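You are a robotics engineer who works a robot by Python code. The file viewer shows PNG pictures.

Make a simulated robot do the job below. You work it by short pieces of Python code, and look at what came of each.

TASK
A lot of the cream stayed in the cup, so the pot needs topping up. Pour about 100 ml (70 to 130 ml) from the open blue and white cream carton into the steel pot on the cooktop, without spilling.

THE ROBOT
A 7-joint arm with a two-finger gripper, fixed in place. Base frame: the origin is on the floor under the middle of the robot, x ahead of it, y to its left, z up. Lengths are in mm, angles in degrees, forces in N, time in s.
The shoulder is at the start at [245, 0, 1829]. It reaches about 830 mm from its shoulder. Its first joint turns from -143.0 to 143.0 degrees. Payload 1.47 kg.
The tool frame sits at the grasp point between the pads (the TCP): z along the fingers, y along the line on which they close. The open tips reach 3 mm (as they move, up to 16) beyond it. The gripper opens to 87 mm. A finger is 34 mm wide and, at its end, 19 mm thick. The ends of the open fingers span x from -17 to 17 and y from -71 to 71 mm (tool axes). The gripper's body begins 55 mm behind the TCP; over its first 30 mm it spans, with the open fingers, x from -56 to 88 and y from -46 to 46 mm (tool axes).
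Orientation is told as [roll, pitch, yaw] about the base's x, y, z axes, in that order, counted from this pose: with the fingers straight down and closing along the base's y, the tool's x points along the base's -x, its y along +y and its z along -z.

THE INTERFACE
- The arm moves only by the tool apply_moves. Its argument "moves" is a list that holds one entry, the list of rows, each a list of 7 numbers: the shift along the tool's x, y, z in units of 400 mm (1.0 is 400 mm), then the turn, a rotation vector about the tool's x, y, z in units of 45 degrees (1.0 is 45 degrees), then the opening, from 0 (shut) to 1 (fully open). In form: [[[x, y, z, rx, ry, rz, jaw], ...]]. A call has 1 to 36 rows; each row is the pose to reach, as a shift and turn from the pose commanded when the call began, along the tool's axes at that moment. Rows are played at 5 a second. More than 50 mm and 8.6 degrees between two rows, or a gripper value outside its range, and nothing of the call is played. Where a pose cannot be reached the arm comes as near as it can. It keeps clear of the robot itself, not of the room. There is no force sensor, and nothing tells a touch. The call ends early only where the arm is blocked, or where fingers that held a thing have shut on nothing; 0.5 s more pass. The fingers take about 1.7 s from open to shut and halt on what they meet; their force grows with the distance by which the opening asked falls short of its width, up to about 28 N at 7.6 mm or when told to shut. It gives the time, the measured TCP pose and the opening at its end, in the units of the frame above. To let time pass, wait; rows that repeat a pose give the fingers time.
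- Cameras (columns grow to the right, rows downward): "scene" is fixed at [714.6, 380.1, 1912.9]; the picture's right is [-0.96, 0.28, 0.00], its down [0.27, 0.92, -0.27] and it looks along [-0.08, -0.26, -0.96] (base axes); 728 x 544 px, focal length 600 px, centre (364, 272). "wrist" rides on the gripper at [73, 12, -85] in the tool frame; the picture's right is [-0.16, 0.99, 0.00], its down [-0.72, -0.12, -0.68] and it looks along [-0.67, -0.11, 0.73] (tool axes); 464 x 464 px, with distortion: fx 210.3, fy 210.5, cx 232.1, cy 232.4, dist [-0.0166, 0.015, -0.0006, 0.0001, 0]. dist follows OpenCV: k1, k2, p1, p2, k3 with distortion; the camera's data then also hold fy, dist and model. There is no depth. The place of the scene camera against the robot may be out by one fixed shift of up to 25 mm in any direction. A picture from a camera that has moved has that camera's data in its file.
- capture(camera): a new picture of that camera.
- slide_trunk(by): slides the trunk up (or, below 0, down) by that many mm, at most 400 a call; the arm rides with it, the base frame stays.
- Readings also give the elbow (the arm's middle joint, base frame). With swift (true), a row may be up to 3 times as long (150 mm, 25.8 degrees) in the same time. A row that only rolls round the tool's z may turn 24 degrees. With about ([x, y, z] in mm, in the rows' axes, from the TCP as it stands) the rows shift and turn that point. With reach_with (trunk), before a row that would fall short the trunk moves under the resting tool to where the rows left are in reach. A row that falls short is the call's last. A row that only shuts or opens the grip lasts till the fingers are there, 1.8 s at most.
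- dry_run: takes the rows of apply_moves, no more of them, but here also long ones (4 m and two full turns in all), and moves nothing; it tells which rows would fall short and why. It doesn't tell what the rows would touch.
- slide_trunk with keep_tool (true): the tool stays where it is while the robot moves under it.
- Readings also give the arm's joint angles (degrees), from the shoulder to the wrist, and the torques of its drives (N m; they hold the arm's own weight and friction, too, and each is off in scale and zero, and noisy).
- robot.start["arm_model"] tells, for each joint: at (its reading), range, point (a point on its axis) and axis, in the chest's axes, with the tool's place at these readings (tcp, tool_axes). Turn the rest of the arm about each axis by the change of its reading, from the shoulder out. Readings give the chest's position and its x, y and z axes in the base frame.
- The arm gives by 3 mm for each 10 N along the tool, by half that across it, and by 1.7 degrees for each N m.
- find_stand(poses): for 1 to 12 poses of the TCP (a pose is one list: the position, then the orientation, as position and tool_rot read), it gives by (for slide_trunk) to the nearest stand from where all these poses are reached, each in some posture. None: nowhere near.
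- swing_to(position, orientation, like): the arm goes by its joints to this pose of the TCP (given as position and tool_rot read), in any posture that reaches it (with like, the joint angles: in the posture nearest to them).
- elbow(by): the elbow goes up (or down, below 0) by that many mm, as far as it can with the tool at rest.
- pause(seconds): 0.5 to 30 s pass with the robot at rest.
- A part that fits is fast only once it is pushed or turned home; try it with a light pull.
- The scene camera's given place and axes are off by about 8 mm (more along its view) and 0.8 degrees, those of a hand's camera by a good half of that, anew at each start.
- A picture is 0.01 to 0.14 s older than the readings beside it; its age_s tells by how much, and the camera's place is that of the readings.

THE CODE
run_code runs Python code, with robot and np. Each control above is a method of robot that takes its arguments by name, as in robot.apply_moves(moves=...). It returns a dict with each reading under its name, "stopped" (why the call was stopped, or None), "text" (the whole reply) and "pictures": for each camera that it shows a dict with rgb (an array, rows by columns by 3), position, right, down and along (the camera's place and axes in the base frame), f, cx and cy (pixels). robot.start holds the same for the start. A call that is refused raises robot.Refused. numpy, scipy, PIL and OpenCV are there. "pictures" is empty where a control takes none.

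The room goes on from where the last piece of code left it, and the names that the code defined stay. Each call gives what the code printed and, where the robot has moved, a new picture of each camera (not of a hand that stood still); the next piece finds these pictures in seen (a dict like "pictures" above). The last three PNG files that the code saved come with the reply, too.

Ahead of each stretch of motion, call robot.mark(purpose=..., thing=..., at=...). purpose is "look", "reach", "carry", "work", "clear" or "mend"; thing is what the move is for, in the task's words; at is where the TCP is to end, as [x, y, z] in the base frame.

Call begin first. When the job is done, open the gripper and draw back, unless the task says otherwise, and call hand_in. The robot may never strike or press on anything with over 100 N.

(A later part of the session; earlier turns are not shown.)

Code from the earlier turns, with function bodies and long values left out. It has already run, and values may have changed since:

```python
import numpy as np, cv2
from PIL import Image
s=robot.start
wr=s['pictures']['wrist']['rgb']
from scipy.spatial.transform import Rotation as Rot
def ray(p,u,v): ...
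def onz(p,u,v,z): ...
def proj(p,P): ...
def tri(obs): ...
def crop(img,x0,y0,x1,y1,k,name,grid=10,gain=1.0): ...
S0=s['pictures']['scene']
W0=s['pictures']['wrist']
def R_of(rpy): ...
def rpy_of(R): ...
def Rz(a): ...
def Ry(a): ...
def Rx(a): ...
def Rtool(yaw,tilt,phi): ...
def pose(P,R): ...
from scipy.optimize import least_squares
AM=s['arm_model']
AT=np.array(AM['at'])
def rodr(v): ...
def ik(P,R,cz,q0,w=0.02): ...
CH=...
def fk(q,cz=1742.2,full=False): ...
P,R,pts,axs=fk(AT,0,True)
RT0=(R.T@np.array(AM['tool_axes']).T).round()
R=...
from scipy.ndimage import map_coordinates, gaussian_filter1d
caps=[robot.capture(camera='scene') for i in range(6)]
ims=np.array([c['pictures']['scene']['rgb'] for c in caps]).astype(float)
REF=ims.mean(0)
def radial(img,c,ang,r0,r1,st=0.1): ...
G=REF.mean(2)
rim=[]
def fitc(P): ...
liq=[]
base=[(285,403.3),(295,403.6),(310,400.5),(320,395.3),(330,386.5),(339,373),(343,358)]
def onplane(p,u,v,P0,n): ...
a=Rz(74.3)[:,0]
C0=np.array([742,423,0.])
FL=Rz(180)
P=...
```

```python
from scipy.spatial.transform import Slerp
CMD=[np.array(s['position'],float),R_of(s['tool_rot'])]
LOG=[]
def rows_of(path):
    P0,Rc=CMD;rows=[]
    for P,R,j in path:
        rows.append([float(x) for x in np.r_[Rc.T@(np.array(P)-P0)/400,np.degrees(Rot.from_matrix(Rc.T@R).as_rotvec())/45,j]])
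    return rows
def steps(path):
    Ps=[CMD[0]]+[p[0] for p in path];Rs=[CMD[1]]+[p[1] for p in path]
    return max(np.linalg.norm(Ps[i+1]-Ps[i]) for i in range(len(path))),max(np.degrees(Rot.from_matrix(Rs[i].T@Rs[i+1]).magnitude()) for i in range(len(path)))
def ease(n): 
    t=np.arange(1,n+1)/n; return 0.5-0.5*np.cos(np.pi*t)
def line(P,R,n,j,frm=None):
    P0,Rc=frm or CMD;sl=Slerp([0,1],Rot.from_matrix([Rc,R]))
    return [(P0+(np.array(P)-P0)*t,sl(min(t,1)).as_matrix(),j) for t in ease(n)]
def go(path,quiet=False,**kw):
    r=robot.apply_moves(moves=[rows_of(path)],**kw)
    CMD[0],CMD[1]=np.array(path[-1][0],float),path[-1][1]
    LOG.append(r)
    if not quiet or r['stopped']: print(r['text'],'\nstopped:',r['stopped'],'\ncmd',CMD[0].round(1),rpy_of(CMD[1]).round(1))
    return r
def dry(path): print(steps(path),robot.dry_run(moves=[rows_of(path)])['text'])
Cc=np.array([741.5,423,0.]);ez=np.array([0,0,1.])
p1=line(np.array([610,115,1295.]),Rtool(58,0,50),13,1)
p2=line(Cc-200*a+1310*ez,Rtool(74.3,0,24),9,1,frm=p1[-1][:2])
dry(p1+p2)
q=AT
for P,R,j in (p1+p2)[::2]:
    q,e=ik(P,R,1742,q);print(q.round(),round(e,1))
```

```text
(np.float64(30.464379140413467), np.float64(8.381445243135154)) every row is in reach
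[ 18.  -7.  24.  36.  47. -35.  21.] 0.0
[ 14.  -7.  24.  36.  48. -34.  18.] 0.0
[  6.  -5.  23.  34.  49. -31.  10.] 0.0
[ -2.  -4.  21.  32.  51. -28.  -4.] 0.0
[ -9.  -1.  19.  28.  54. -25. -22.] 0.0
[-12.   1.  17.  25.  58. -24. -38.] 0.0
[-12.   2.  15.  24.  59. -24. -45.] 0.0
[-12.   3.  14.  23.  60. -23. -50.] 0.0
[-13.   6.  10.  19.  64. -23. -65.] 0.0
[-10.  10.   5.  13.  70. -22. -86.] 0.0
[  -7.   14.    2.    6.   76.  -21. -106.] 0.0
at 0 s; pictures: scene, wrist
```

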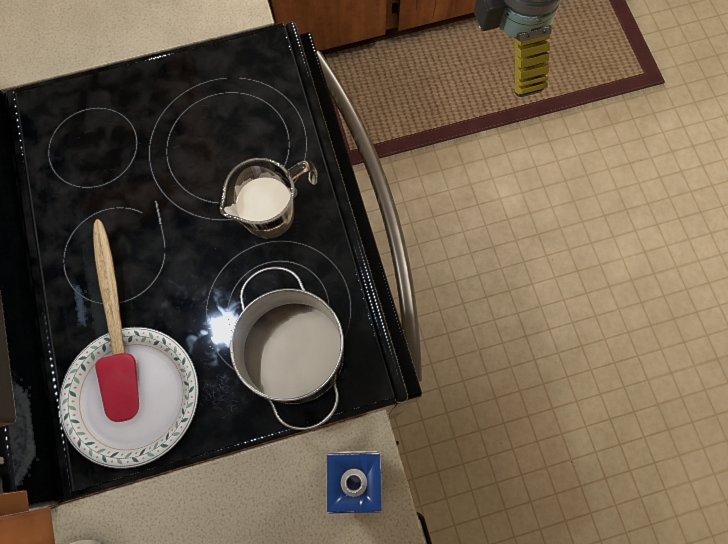

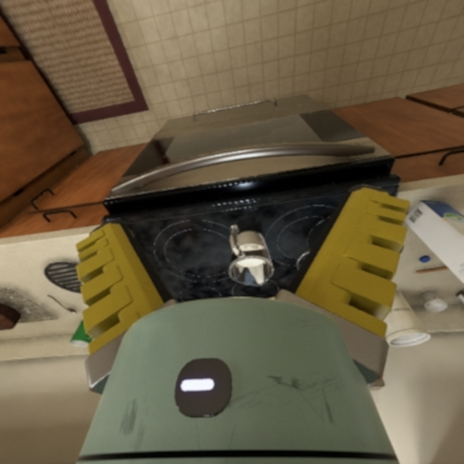

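```python
Rs0=R_of(s['tool_rot']);Ps0=np.array(s['position'])
def wcam(P,R):
    c=dict(W0);M=R@Rs0.T
    c['position']=np.array(P)+M@(W0['position']-Ps0)
    for k in('right','down','along'):c[k]=M@W0[k]
    return c
th=np.linspace(0,2*np.pi,40)
def circ(c,r,z,th=th): return np.c_[c[0]+r*np.cos(th),c[1]+r*np.sin(th),np.full(len(th),z)]
rt=Rz(-15.7)[:,0]
box=np.array([Cc+34.5*(i*a+j*rt)+z*ez for i in(-1,1) for j in(-1,1) for z in np.linspace(910,1130,12)])
out=[]
for P,y,ph in [((610,115,1295),58,50),((630,130,1290),70,48),((620,120,1285),62,42),((640,150,1290),66,50)]:
    c=wcam(P,Rtool(y,0,ph));im=wr.copy()
    for u,v in proj(c,np.r_[circ((787,210),84,1018),circ((787,210),81,928),box]): cv2.circle(im,(int(u),int(v)),1,(255,0,0),-1)
    out.append(im)
Image.fromarray(np.vstack([np.hstack(out[:2]),np.hstack(out[2:])])).save('a.png')
```

```text
at 0 s; pictures: a.png
```

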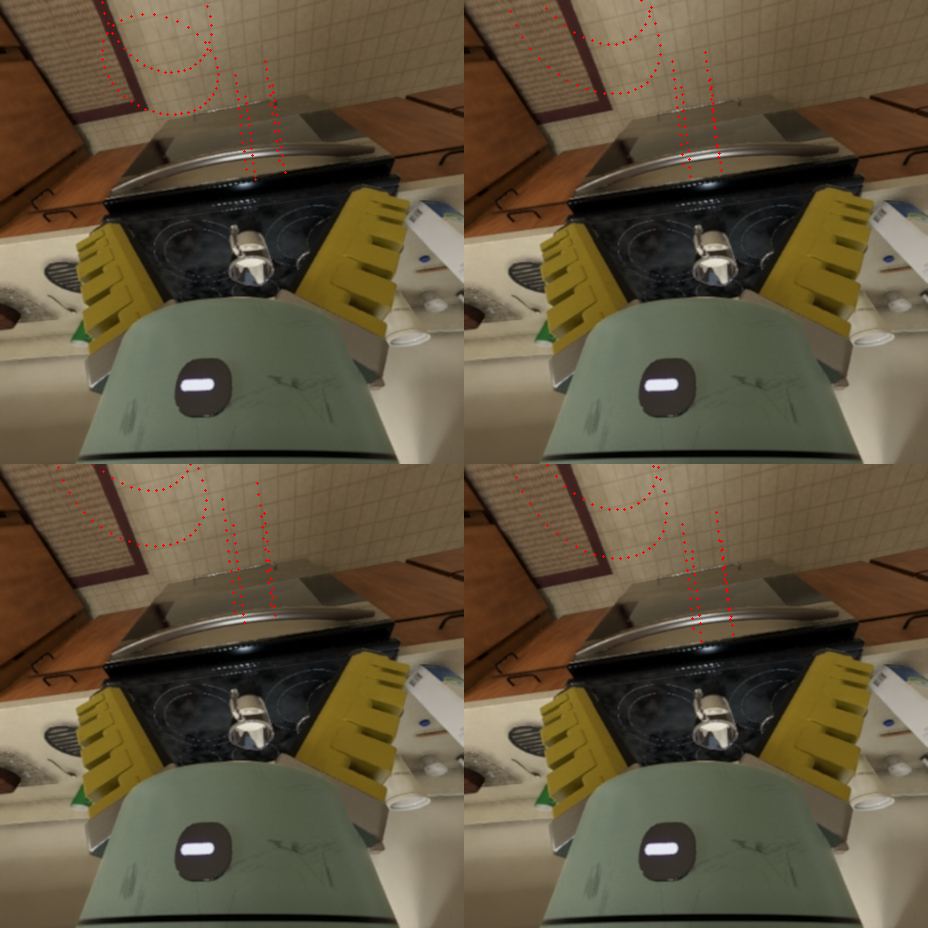

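```python
robot.mark(purpose='reach',thing='blue and white cream carton',at=[741,421,1065])
p1=line(np.array([605,110,1285.]),Rtool(56,0,54),13,1)
print(steps(p1))
r1=go(p1)
W1=robot.capture(camera='wrist')['pictures']['wrist'];S1=robot.capture(camera='scene')['pictures']['scene']
crop(W1['rgb'],90,0,330,230,5,'a.png',gain=1.2)
```

```text
(np.float64(29.50127554098533), np.float64(7.938348625296434))
time_s: 3.4
position: [605.3, 110.6, 1283.5]
tool_rot: [0.1, -36.1, 56.1]
opening: 87.0
joint angles: [-24.4, 1.0, 23.1, 22.5, 66.6, -20.8, -36.2]
joint torques: [0.18, 7.84, 3.02, 2.69, 0.6, 0.34, 0.0]
elbow: [391.5, -66.3, 1466.6]
joints allow a turn about the tool's z of: [270.0, -140.0]
trunk travel left (down, up): [-1119.0, 121.0]
chest position: [-1.1, -0.9, 1745.6]
chest axes: [[1.0, 0.0, 0.0], [0.0, 1.0, 0.0], [0.0, 0.0, 1.0]] 
stopped: None 
cmd [ 605.  110. 1285.] [ -0. -36.  56.]
at 3 s; pictures: scene, wrist, a.png
```

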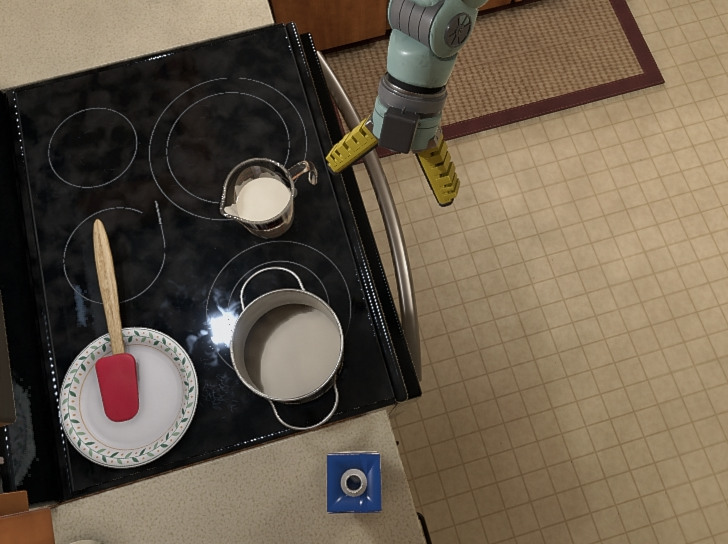

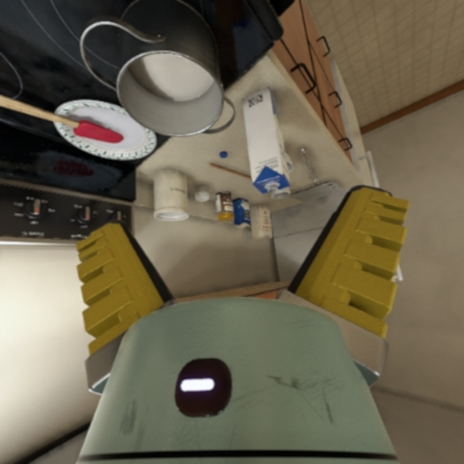

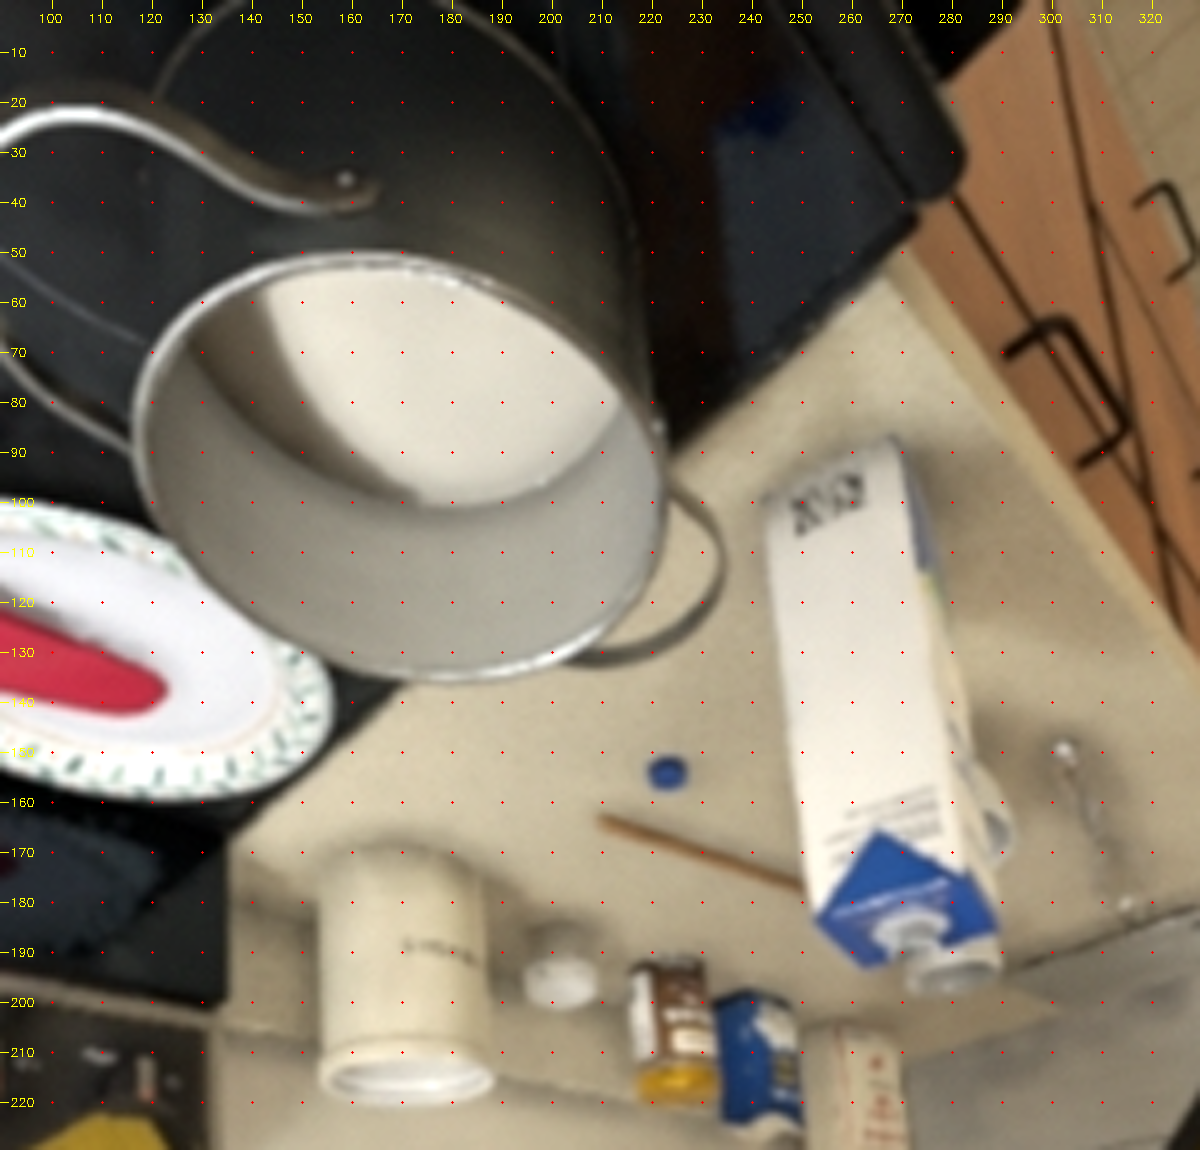

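```python
def avg(cam,n=5):
    ps=[robot.capture(camera=cam)['pictures'][cam] for i in range(n)]
    p=dict(ps[-1]);p['rgb']=np.mean([q['rgb'] for q in ps],0);return p
W1=avg('wrist');S1=avg('scene')
print({k:v for k,v in W1.items() if k!='rgb'})
crop(W1['rgb'],235,150,305,210,16,'a.png',grid=5,gain=1.2)
crop(S1['rgb'],310,0,500,220,5,'b.png',gain=1.4)
for n,w,c in [('nearR',(252,183.5),(326.7,454.2)),('nearL',(283,173.5),(379.5,453.2)),('farL',(289.5,184.5),(380.8,511.5)),('farR',(262,193.5),(326.7,511.7)),('spout',(272.5,191.5),(353.5,483))]:
    print(n,tri([(W1,*w),(S0,*c)]))
rimw=[(117.5,85),(122,69),(140,55.5),(160,51.5),(180,55),(200,66),(215,82),(222,100),(218,116),(200,131.5),(180,135.5),(160,133),(140,124),(125,108)]
for z in (1000,1010,1015,1020,1030): print(z,fitc(np.array([onz(W1,*p,z) for p in rimw])))
lw=[(127,69),(140,83.5),(160,96.5),(180,101),(200,95.5),(210,86.5)]
for z in (920,930,940): print(z,fitc(np.array([onz(W1,*p,z) for p in lw])))
for z in (990,1000,1010,1020): print(z,proj(S0,[onz(W1,*p,z) for p in [(233.5,112),(228,124),(212,131),(228,100),(105,21),(82,45)]]).round())
print(onz(W1,242.5,98.5,910),onz(W1,267.5,87,910))
```

```text
{'position': array([ 534.7,   26. , 1309.4]), 'right': array([-0.7474,  0.6578,  0.0935]), 'down': array([0.1988, 0.087 , 0.9761]), 'along': array([ 0.6339,  0.7481, -0.1957]), 'f': 210.3, 'cx': 232.1, 'cy': 232.4, 'fy': 210.5, 'dist': array([-0.0166,  0.015 , -0.0006,  0.0001,  0.    ]), 'model': 'radial', 'age_s': 0.024}
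nearR (array([ 765.21952781,  380.9823621 , 1123.85772388]), [1.4, 1.4])
nearL (array([ 700.93453454,  398.86440723, 1121.19095568]), [1.3, 1.3])
farL (array([ 719.27810987,  465.38783036, 1119.74453262]), [1.3, 1.3])
farR (array([ 782.99481921,  446.19560245, 1124.96465645]), [1.3, 1.3])
spout (array([ 741.87408184,  422.63125745, 1139.73015315]), [1.5, 1.5])
1000 (array([806.96, 217.5 ,  88.09]), np.float64(0.48))
1010 (array([798.16, 211.31,  85.24]), np.float64(0.46))
1015 (array([793.76, 208.22,  83.81]), np.float64(0.46))
1020 (array([789.36, 205.12,  82.39]), np.float64(0.45))
1030 (array([780.56, 198.93,  79.54]), np.float64(0.43))
920 (array([798.75, 215.11,  84.48]), np.float64(0.93))
930 (array([791.96, 210.23,  82.34]), np.float64(0.91))
940 (array([785.16, 205.35,  80.19]), np.float64(0.9))
990 [[329. 411.]
 [312. 428.]
 [285. 429.]
 [332. 389.]
 [283. 273.]
 [251. 275.]]
1000 [[331. 403.]
 [315. 420.]
 [288. 421.]
 [334. 382.]
 [287. 269.]
 [255. 271.]]
1010 [[334. 395.]
 [318. 412.]
 [292. 412.]
 [336. 375.]
 [290. 265.]
 [259. 266.]]
1020 [[336. 387.]
 [321. 403.]
 [295. 404.]
 [339. 367.]
 [293. 260.]
 [264. 262.]]
[765.33031444 381.87011807 910.        ] [707.22002572 398.6175252  910.        ]
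at 3 s; pictures: a.png, b.png
```

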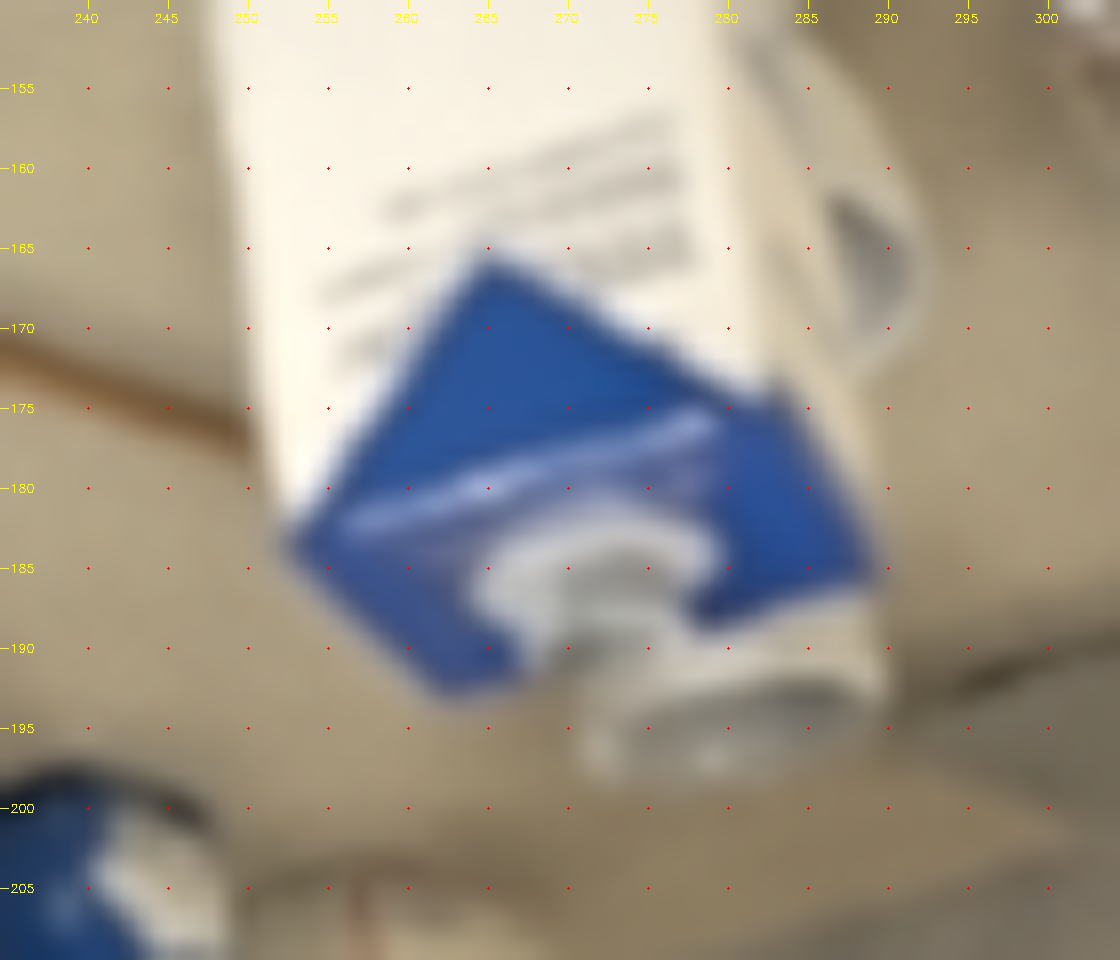

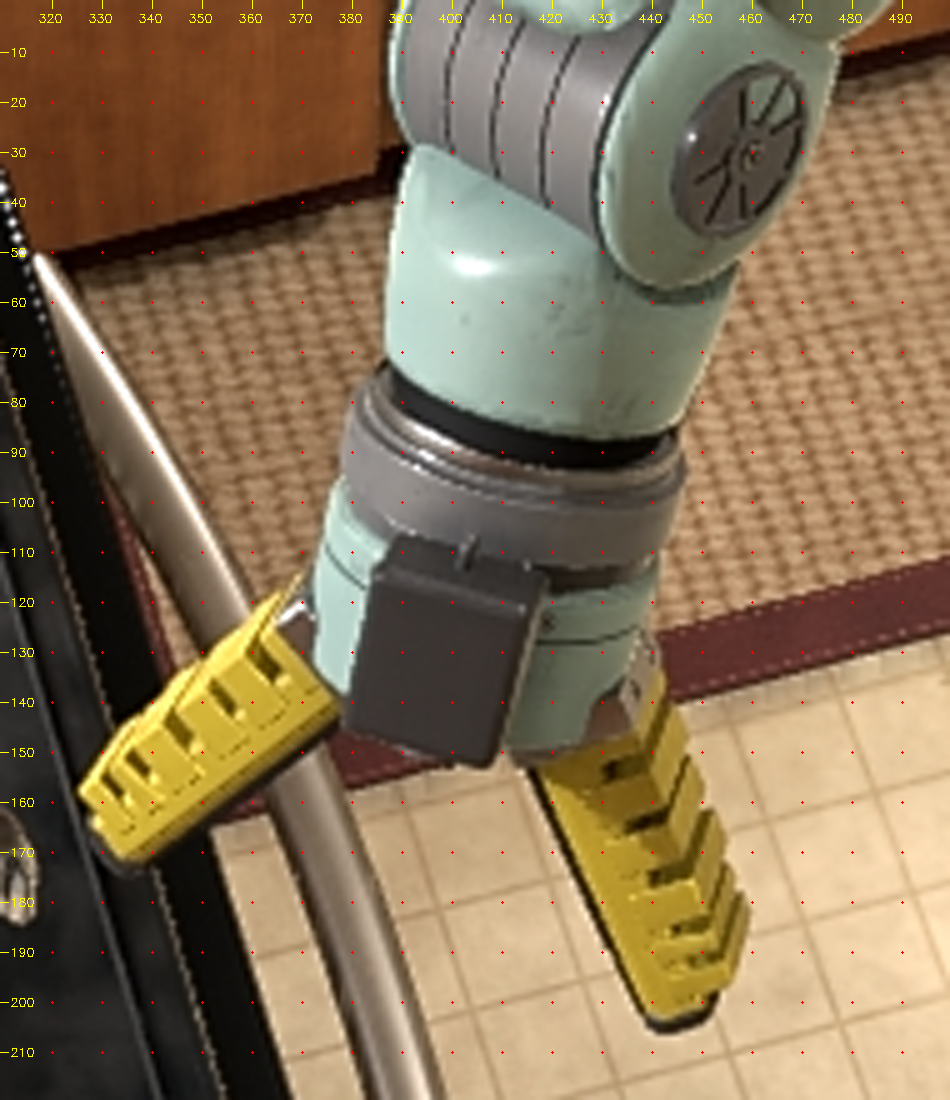

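```python
P1=np.array(r1['position']);R1=R_of(r1['tool_rot'])
def tocam(p,P,R):
    c=dict(p);c['position']=R.T@(p['position']-P)
    for k in('right','down','along'):c[k]=R.T@p[k]
    return c
WT=tocam(W1,P1,R1);print({k:WT[k].round(3) for k in('position','right','down','along')})
crop(W1['rgb'],60,205,200,400,6,'a.png',gain=1.6)
crop(W1['rgb'],270,175,420,400,6,'b.png',gain=1.6)
ex=np.array([1.,0,0])
for uv in [(122,223),(172,298),(351,189),(288,288),(78,243),(408,200),(90,350),(385,338)]:
    print(uv,onplane(WT,*uv,17*ex,ex).round(1))
ST=tocam(S1,P1,R1)
for uv in [(336,174.5),(379,147),(439,205),(415,153),(325,158),(459,190)]:
    print(uv,onplane(ST,*uv,-17*ex,ex).round(1))
```

```text
{'position': array([ 73.292,  11.563, -85.48 ]), 'right': array([-0.159,  0.987,  0.002]), 'down': array([-0.723, -0.115, -0.681]), 'along': array([-0.672, -0.11 ,  0.732])}
(122, 223) [ 17.  -51.6  -8.4]
(172, 298) [ 17.  -16.8 -51.2]
(351, 189) [17.  55.1 -5.2]
(288, 288) [ 17.   19.2 -51.2]
(78, 243) [ 17.  -68.7 -19.3]
(408, 200) [ 17.   71.2 -17.5]
(90, 350) [ 17.  -37.5 -65.3]
(385, 338) [ 17.   38.5 -66.4]
(336, 174.5) [-17.  -58.3   5. ]
(379, 147) [-17.  -16.8 -42.6]
(439, 205) [-17.   63.    5.8]
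(415, 153) [-17.   22.4 -47.3]
(325, 158) [-17.  -73.8 -11.5]
(459, 190) [-17.   79.  -19.2]
at 3 s; pictures: a.png, b.png
```

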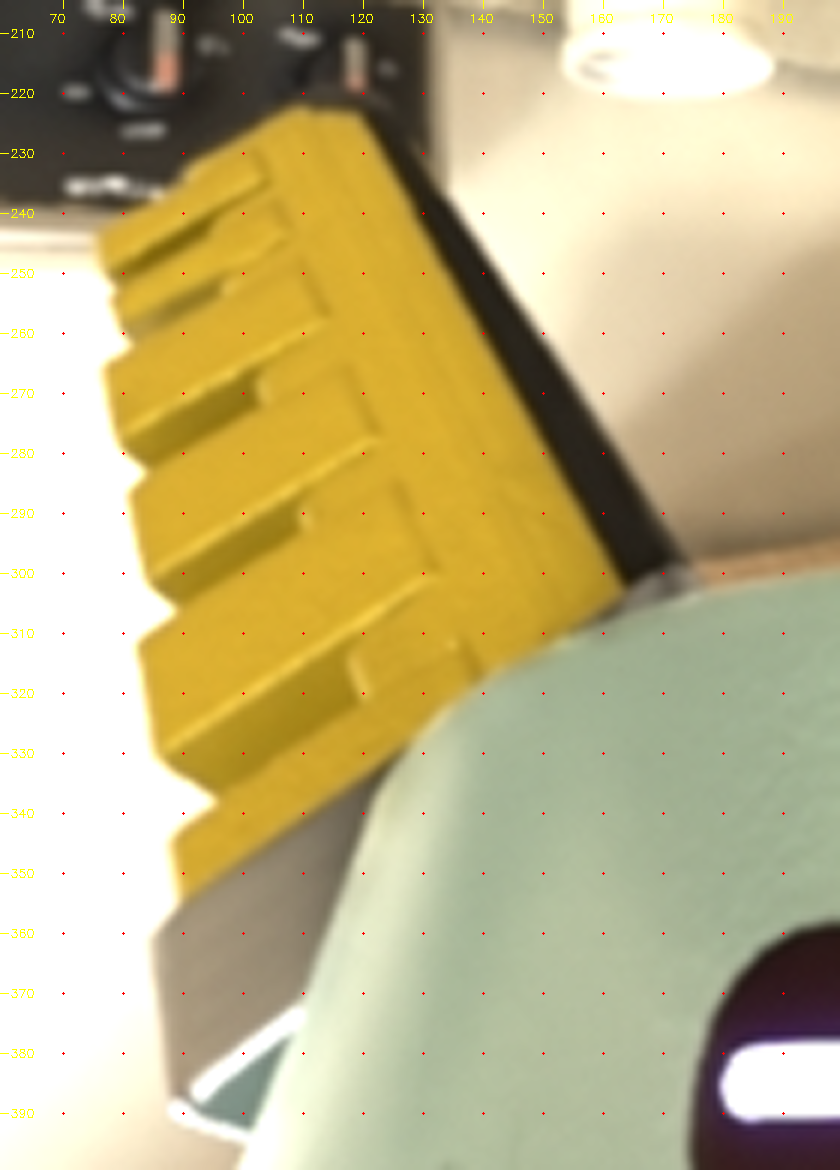

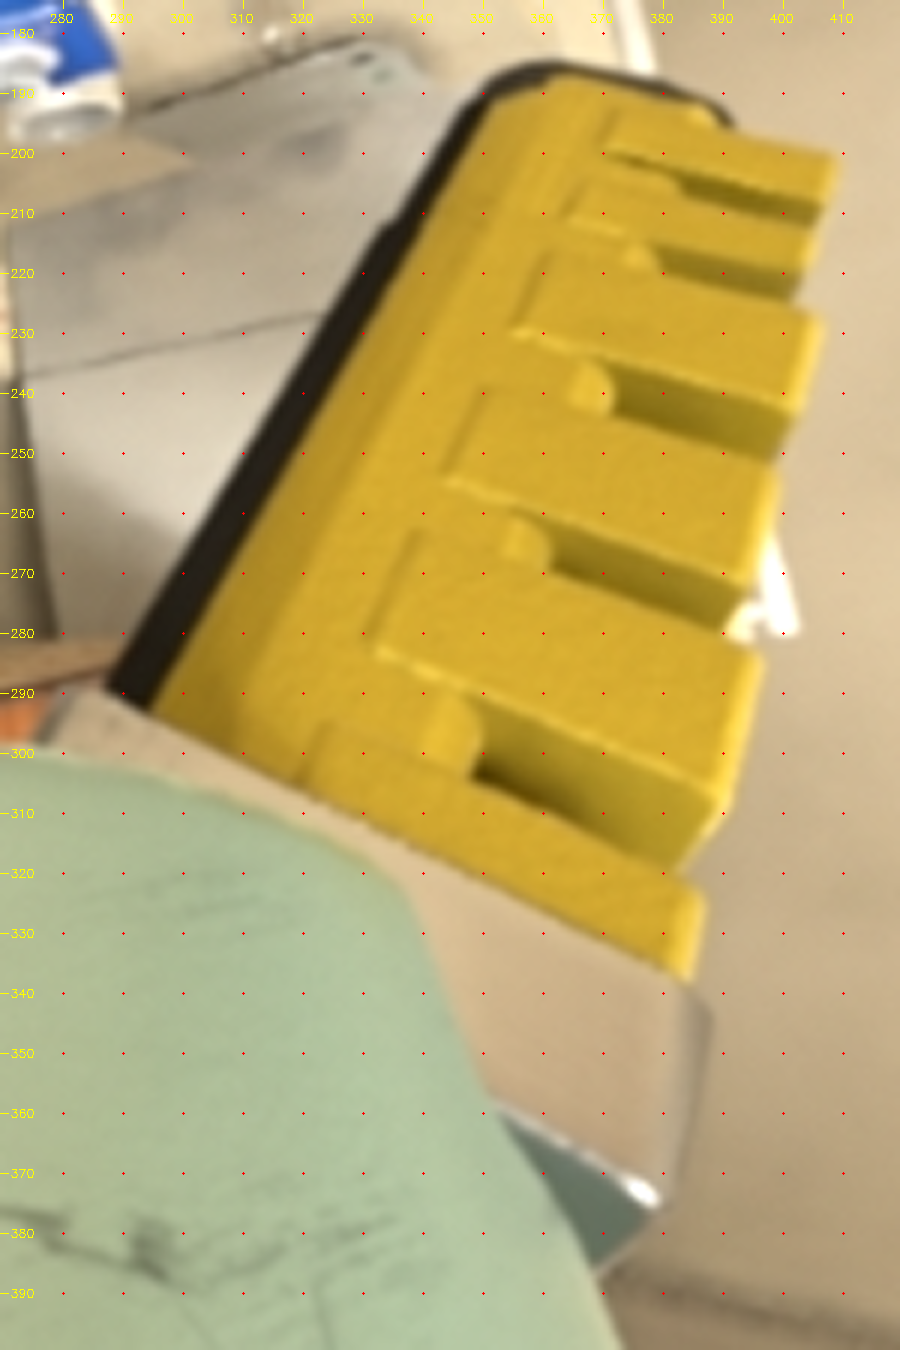

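```python
Cc=np.array([742,423,0.])
p2=line(Cc-190*a+1300*ez,Rtool(74.3,0,26),9,0.9)
dry(p2)
for z in (1060,):
    print(robot.find_stand(poses=[pose(Cc-30*a+z*ez,Rtool(74.3,0,5))])['text'])
q=np.array(r1['joint angles'])
for P,R,cz in [(p2[-1][0],p2[-1][1],1745),(p2[-1][0]-150*ez,p2[-1][1],1400),(p2[-1][0]-150*ez,p2[-1][1],1195),(Cc-85*a+1110*ez,Rtool(74.3,0,5),1195),(Cc-30*a+1060*ez,Rtool(74.3,0,5),1195),(Cc-30*a+1060*ez,Rtool(74.3,0,5),1240)]:
    q,e=ik(P,R,cz,q);print(q.round(),round(e,1),fk(q,cz,True)[2][[7,9,11,12,13]].round().tolist())
```

```text
(np.float64(27.16524944191056), np.float64(5.791074879844107)) would fall short: row 9 (row 9: the arm can't take that pose from this posture; short by 3.0 mm and 1.0 degrees; the last pose is in reach with the trunk moved by -50.0 mm; with reach_with the robot looks for a place from which the rows are in reach)
by: -600.0
[  -9.   18.    2.   -1.   83.  -20. -121.] 3.0 [[440.0, 23.0, 1555.0], [515.0, 28.0, 1498.0], [589.0, 34.0, 1439.0], [621.0, 51.0, 1409.0], [644.0, 82.0, 1382.0]]
[-25.  13.  19.  18.  85. -26. -54.] 0.0 [[404.0, -3.0, 1191.0], [496.0, -3.0, 1192.0], [580.0, 18.0, 1231.0], [619.0, 45.0, 1238.0], [646.0, 82.0, 1230.0]]
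[-27.  23.  22.  19.  85. -33. -30.] 0.0 [[461.0, 17.0, 1075.0], [541.0, 8.0, 1122.0], [592.0, 16.0, 1202.0], [622.0, 42.0, 1227.0], [646.0, 82.0, 1230.0]]
[-33.  20.  15.  15.  85. -22. -51.] 0.0 [[443.0, 61.0, 1035.0], [533.0, 77.0, 1051.0], [610.0, 100.0, 1102.0], [645.0, 127.0, 1119.0], [670.0, 166.0, 1126.0]]
[-34.  22.   9.   9.  83. -19. -71.] 0.0 [[445.0, 92.0, 1047.0], [535.0, 120.0, 1046.0], [622.0, 151.0, 1068.0], [659.0, 180.0, 1075.0], [685.0, 219.0, 1076.0]]
[-31.  21.   6.   7.  87. -18. -82.] 0.0 [[444.0, 89.0, 1084.0], [532.0, 119.0, 1072.0], [621.0, 151.0, 1077.0], [658.0, 180.0, 1078.0], [685.0, 219.0, 1076.0]]
at 3 s; pictures: scene, wrist
```

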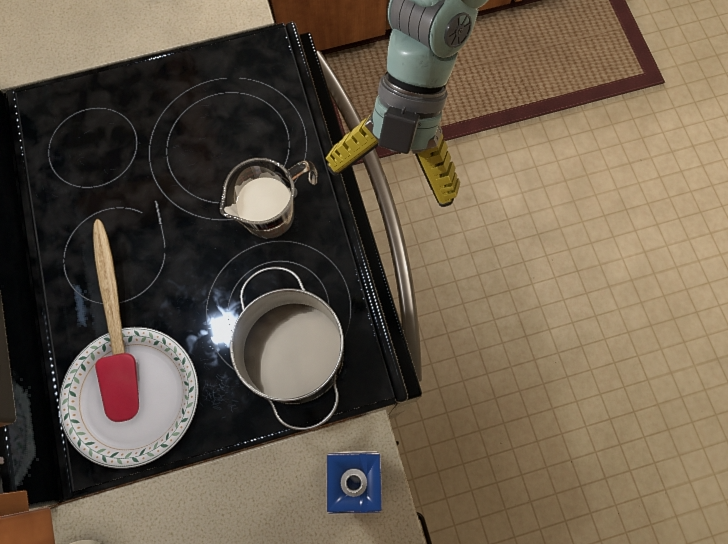

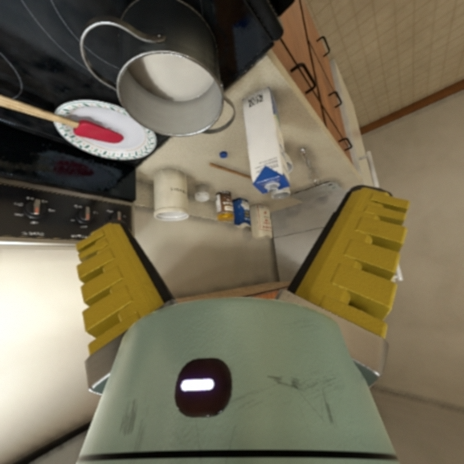

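```python
p2=line(np.array([664,195,1295.]),Rtool(68,0,28),7,0.9)
d=robot.dry_run(moves=[rows_of(p2)])['text'];print(steps(p2),d)
assert d.startswith('every')
robot.mark(purpose='reach',thing='blue and white cream carton',at=[734,394,1060])
r2=go(p2)
W2=avg('wrist',3);S2=avg('scene',3)
r3=robot.slide_trunk(by=-130);print(r3['text'])
W3=avg('wrist',3);S3=avg('scene',3)
r4=robot.slide_trunk(by=-400,keep_tool=True);print(r4['text'],r4['stopped'])
W4=avg('wrist');S4=avg('scene')
crop(S4['rgb'],270,100,480,330,5,'a.png',gain=1.4)
crop(W4['rgb'],60,0,420,360,3,'b.png',grid=20,gain=1.3)
```

```text
(np.float64(23.131476535734325), np.float64(6.3623814525067095)) every row is in reach
time_s: 5.2
position: [663.0, 195.5, 1295.6]
tool_rot: [0.1, -62.1, 68.1]
opening: 79.7
joint angles: [-14.8, 9.2, 8.2, 11.2, 81.9, -20.4, -93.9]
joint torques: [-0.26, 10.22, 0.96, 2.74, 1.35, -0.01, 0.03]
elbow: [442.3, -7.0, 1447.5]
joints allow a turn about the tool's z of: [330.0, -80.0]
trunk travel left (down, up): [-1119.0, 121.0]
chest position: [-1.1, -0.9, 1745.6]
chest axes: [[1.0, 0.0, 0.0], [0.0, 1.0, 0.0], [0.0, 0.0, 1.0]] 
stopped: None 
cmd [ 664.  195. 1295.] [  0. -62.  68.]
time_s: 8.0
position: [663.6, 196.0, 1165.7]
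tool_rot: [-0.2, -61.9, 68.2]
opening: 79.7
joint angles: [-14.2, 9.1, 7.8, 11.5, 80.7, -20.4, -93.1]
joint torques: [0.12, 10.62, 0.76, 3.15, 1.45, -0.06, -0.02]
elbow: [440.1, -5.3, 1313.9]
trunk travel left (down, up): [-989.0, 251.0]
chest position: [-1.3, -0.3, 1613.8]
chest axes: [[1.0, 0.0, 0.0], [0.0, 1.0, 0.0], [0.0, 0.0, 1.0]]
time_s: 14.7
position: [663.5, 195.5, 1165.8]
tool_rot: [-0.2, -61.9, 68.2]
opening: 79.7
joint angles: [-14.3, 20.5, 22.0, 24.6, 91.5, -33.1, -14.8]
joint torques: [-0.17, 10.76, 0.72, 0.58, 0.36, 0.89, 0.01]
elbow: [522.3, -42.3, 1132.5]
trunk travel left (down, up): [-589.0, 651.0]
chest position: [0.0, 0.0, 1213.0]
chest axes: [[1.0, 0.0, -0.0001], [0.0, 1.0, 0.0], [0.0001, 0.0, 1.0]] None
at 15 s; pictures: scene, wrist, a.png, b.png
```

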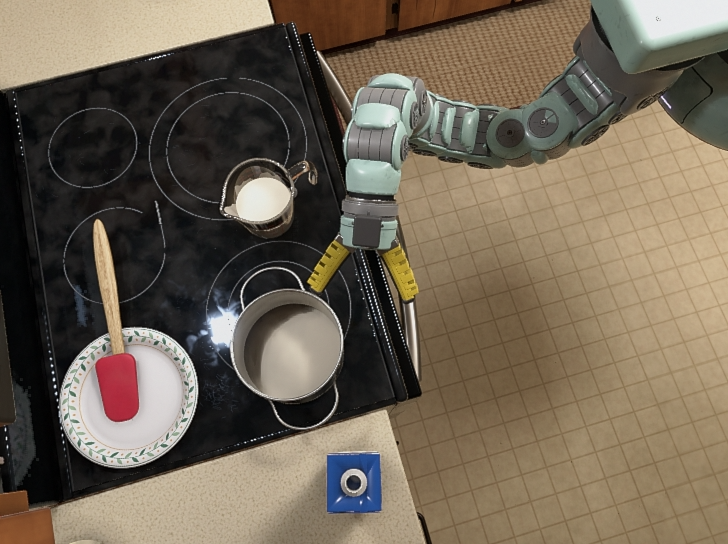

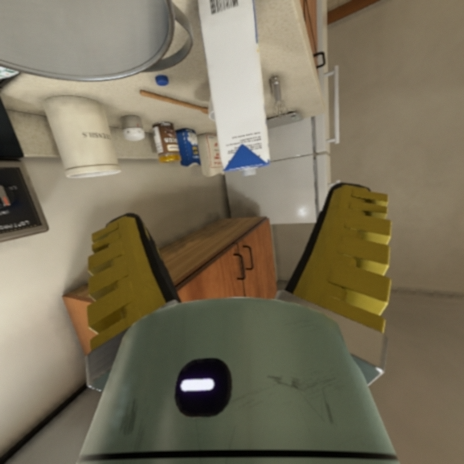

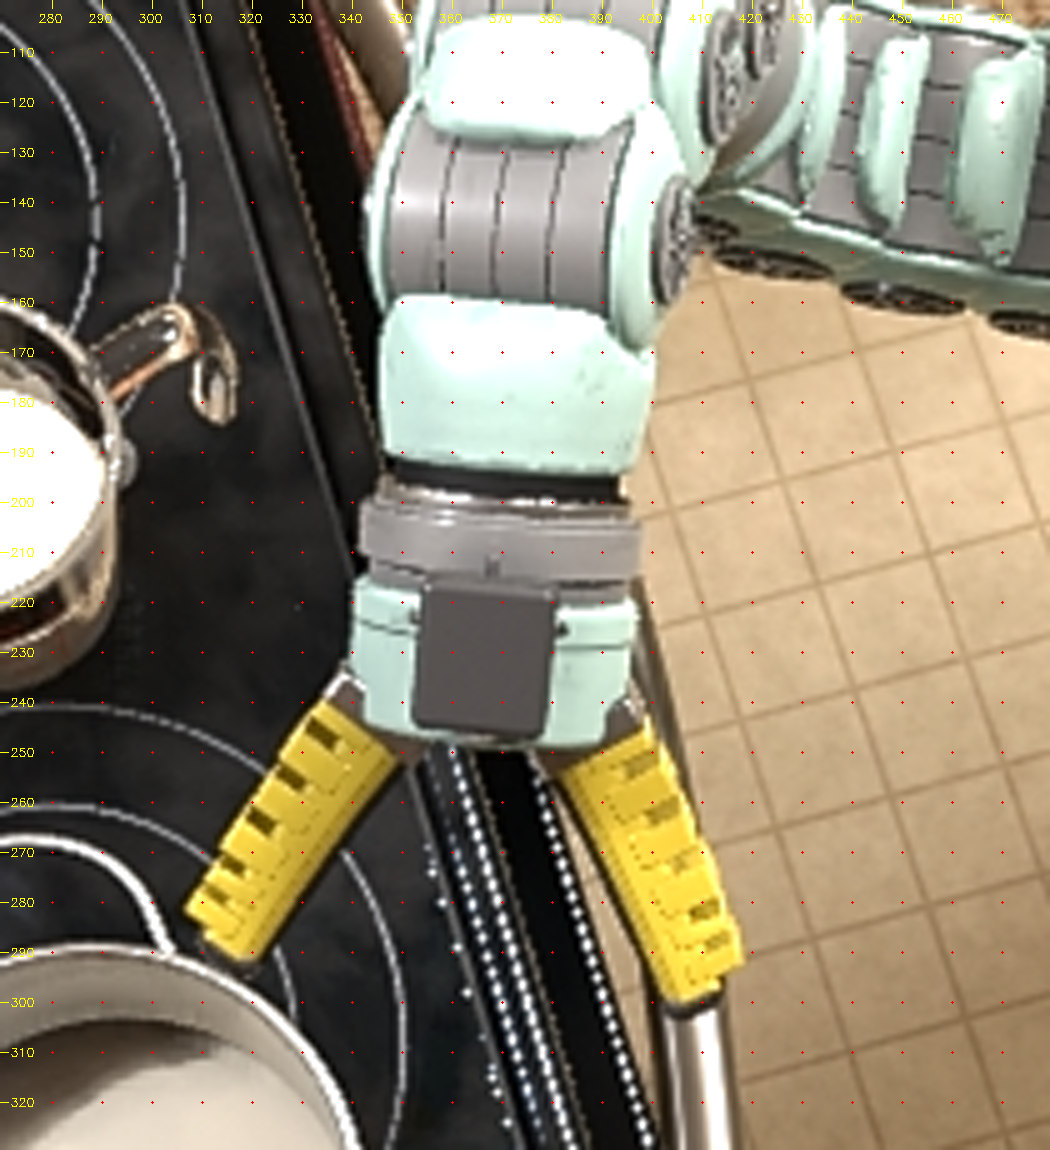

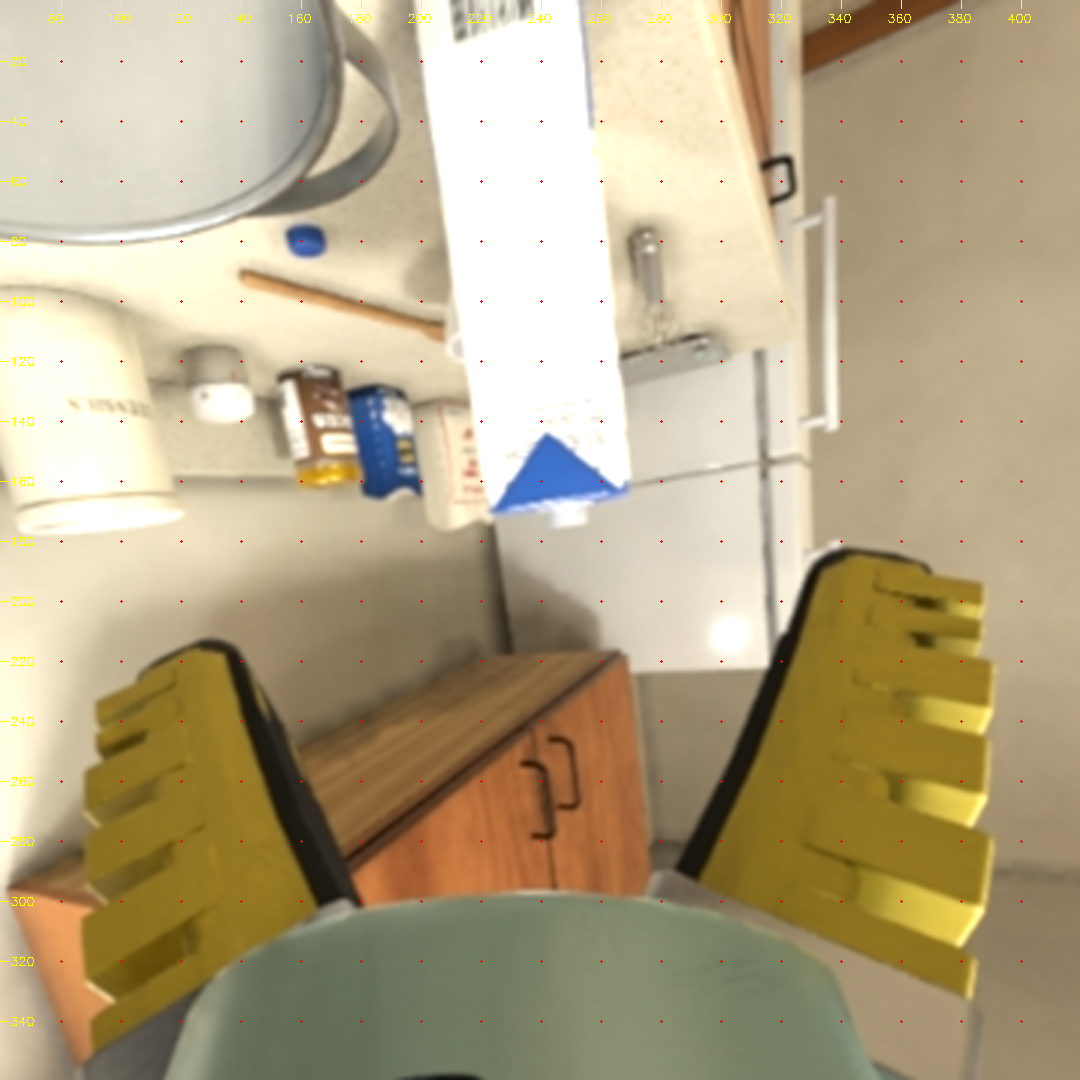

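```python
import matplotlib; matplotlib.use('Agg'); import matplotlib.pyplot as plt
def padline(W,side):
    im=W['rgb'];Y=(im[...,0]+im[...,1])/2-im[...,2];g=im.mean(2);out=[]
    for v in (range(192,288,3) if side>0 else range(222,298,3)):
        us=np.arange(280,365) if side>0 else np.arange(185,110,-1)
        dark=g[v,us]<32
        if not dark.any():continue
        i0=np.argmax(dark);i=i0+np.argmax(Y[v,us[i0:]]>30)
        u=np.interp(30,[Y[v,us[i-1]],Y[v,us[i]]],[us[i-1],us[i]])
        out.append(onplane(WT,u,v,15*ex,ex)[1:])
    return np.array(out)
plt.figure(figsize=(12,7))
for W,c in((W1,'r'),(W4,'b')):
    for sd in(1,-1):
        L=padline(W,sd);plt.plot(L[:,0],L[:,1],c+'.-')
        n=len(L)//3
        print(c,sd,[round(np.degrees(np.arctan(np.polyfit(L[i*n:(i+1)*n+1,1],L[i*n:(i+1)*n+1,0],1)[0])),1) for i in range(3)])
plt.axis('equal');plt.grid();plt.savefig('c.png')
A=crop(W1['rgb'],270,175,420,400,4,'a.png',gain=1.6);B=crop(W4['rgb'],270,175,420,400,4,'a.png',gain=1.6)
Image.fromarray(np.hstack([A,B])).save('a.png')
```

```text
Traceback (most recent call last):
  File "code16", line 2, in <module>
    import matplotlib; matplotlib.use('Agg'); import matplotlib.pyplot as plt
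    ^^^^^^^^^^^^^^^^^
ModuleNotFoundError: No module named 'matplotlib'
at 15 s; pictures: none, as the robot has not moved
```

```python
def padline(W,side):
    im=W['rgb'];Y=(im[...,0]+im[...,1])/2-im[...,2];g=im.mean(2);out=[]
    for v in (range(193,288,3) if side>0 else range(223,298,3)):
        us=np.arange(280,365) if side>0 else np.arange(185,110,-1)
        i0=np.argmin(g[v,us]+0.3*np.arange(len(us)));i=i0+np.argmax(Y[v,us[i0:]]>30)
        u=np.interp(30,[Y[v,us[i-1]],Y[v,us[i]]],[us[i-1],us[i]])
        out.append(onplane(WT,u,v,15*ex,ex)[1:])
    return np.array(out)
for W,c in((W1,'r'),(W4,'b')):
    for sd in(1,-1):
        L=padline(W,sd)
        n=len(L)//3
        print(c,sd,[float(round(np.degrees(np.arctan(np.polyfit(L[i*n:(i+1)*n+1,1],L[i*n:(i+1)*n+1,0],1)[0])),1)) for i in range(3)],L[::3].round(1).tolist())
A=crop(W1['rgb'],270,175,420,400,4,'a.png',gain=1.6);B=crop(W4['rgb'],270,175,420,400,4,'a.png',gain=1.6)
Image.fromarray(np.hstack([A,B])).save('a.png')
crop(W4['rgb'],195,110,285,190,12,'b.png',grid=5)
crop(W2['rgb'],100,0,330,150,5,'c.png')
```

```text
r 1 [36.4, 36.6, 36.3] [[55.1, -5.3], [50.7, -11.3], [46.6, -16.7], [43.0, -21.8], [39.5, -26.5], [36.3, -30.8], [33.3, -34.8], [30.5, -38.6], [27.9, -42.1], [25.5, -45.4], [23.2, -48.6]]
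r -1 [-37.7, -37.4, -37.0] [[-55.6, -5.3], [-49.0, -13.1], [-44.1, -19.8], [-39.4, -25.9], [-35.3, -31.3], [-31.5, -36.2], [-28.2, -40.7], [-25.1, -44.8], [-22.3, -48.5]]
b 1 [27.5, 29.3, 32.3] [[47.8, -3.5], [44.4, -9.8], [41.5, -15.7], [38.6, -21.0], [35.9, -25.8], [33.4, -30.3], [31.1, -34.5], [28.8, -38.4], [26.5, -42.0], [24.4, -45.3], [22.4, -48.5]]
b -1 [-28.4, -30.0, -33.7] [[-45.4, -7.2], [-41.5, -14.4], [-38.2, -20.7], [-34.9, -26.5], [-31.8, -31.8], [-29.1, -36.5], [-26.3, -40.9], [-23.7, -44.9], [-21.3, -48.6]]
at 15 s; pictures: a.png, b.png, c.png
```

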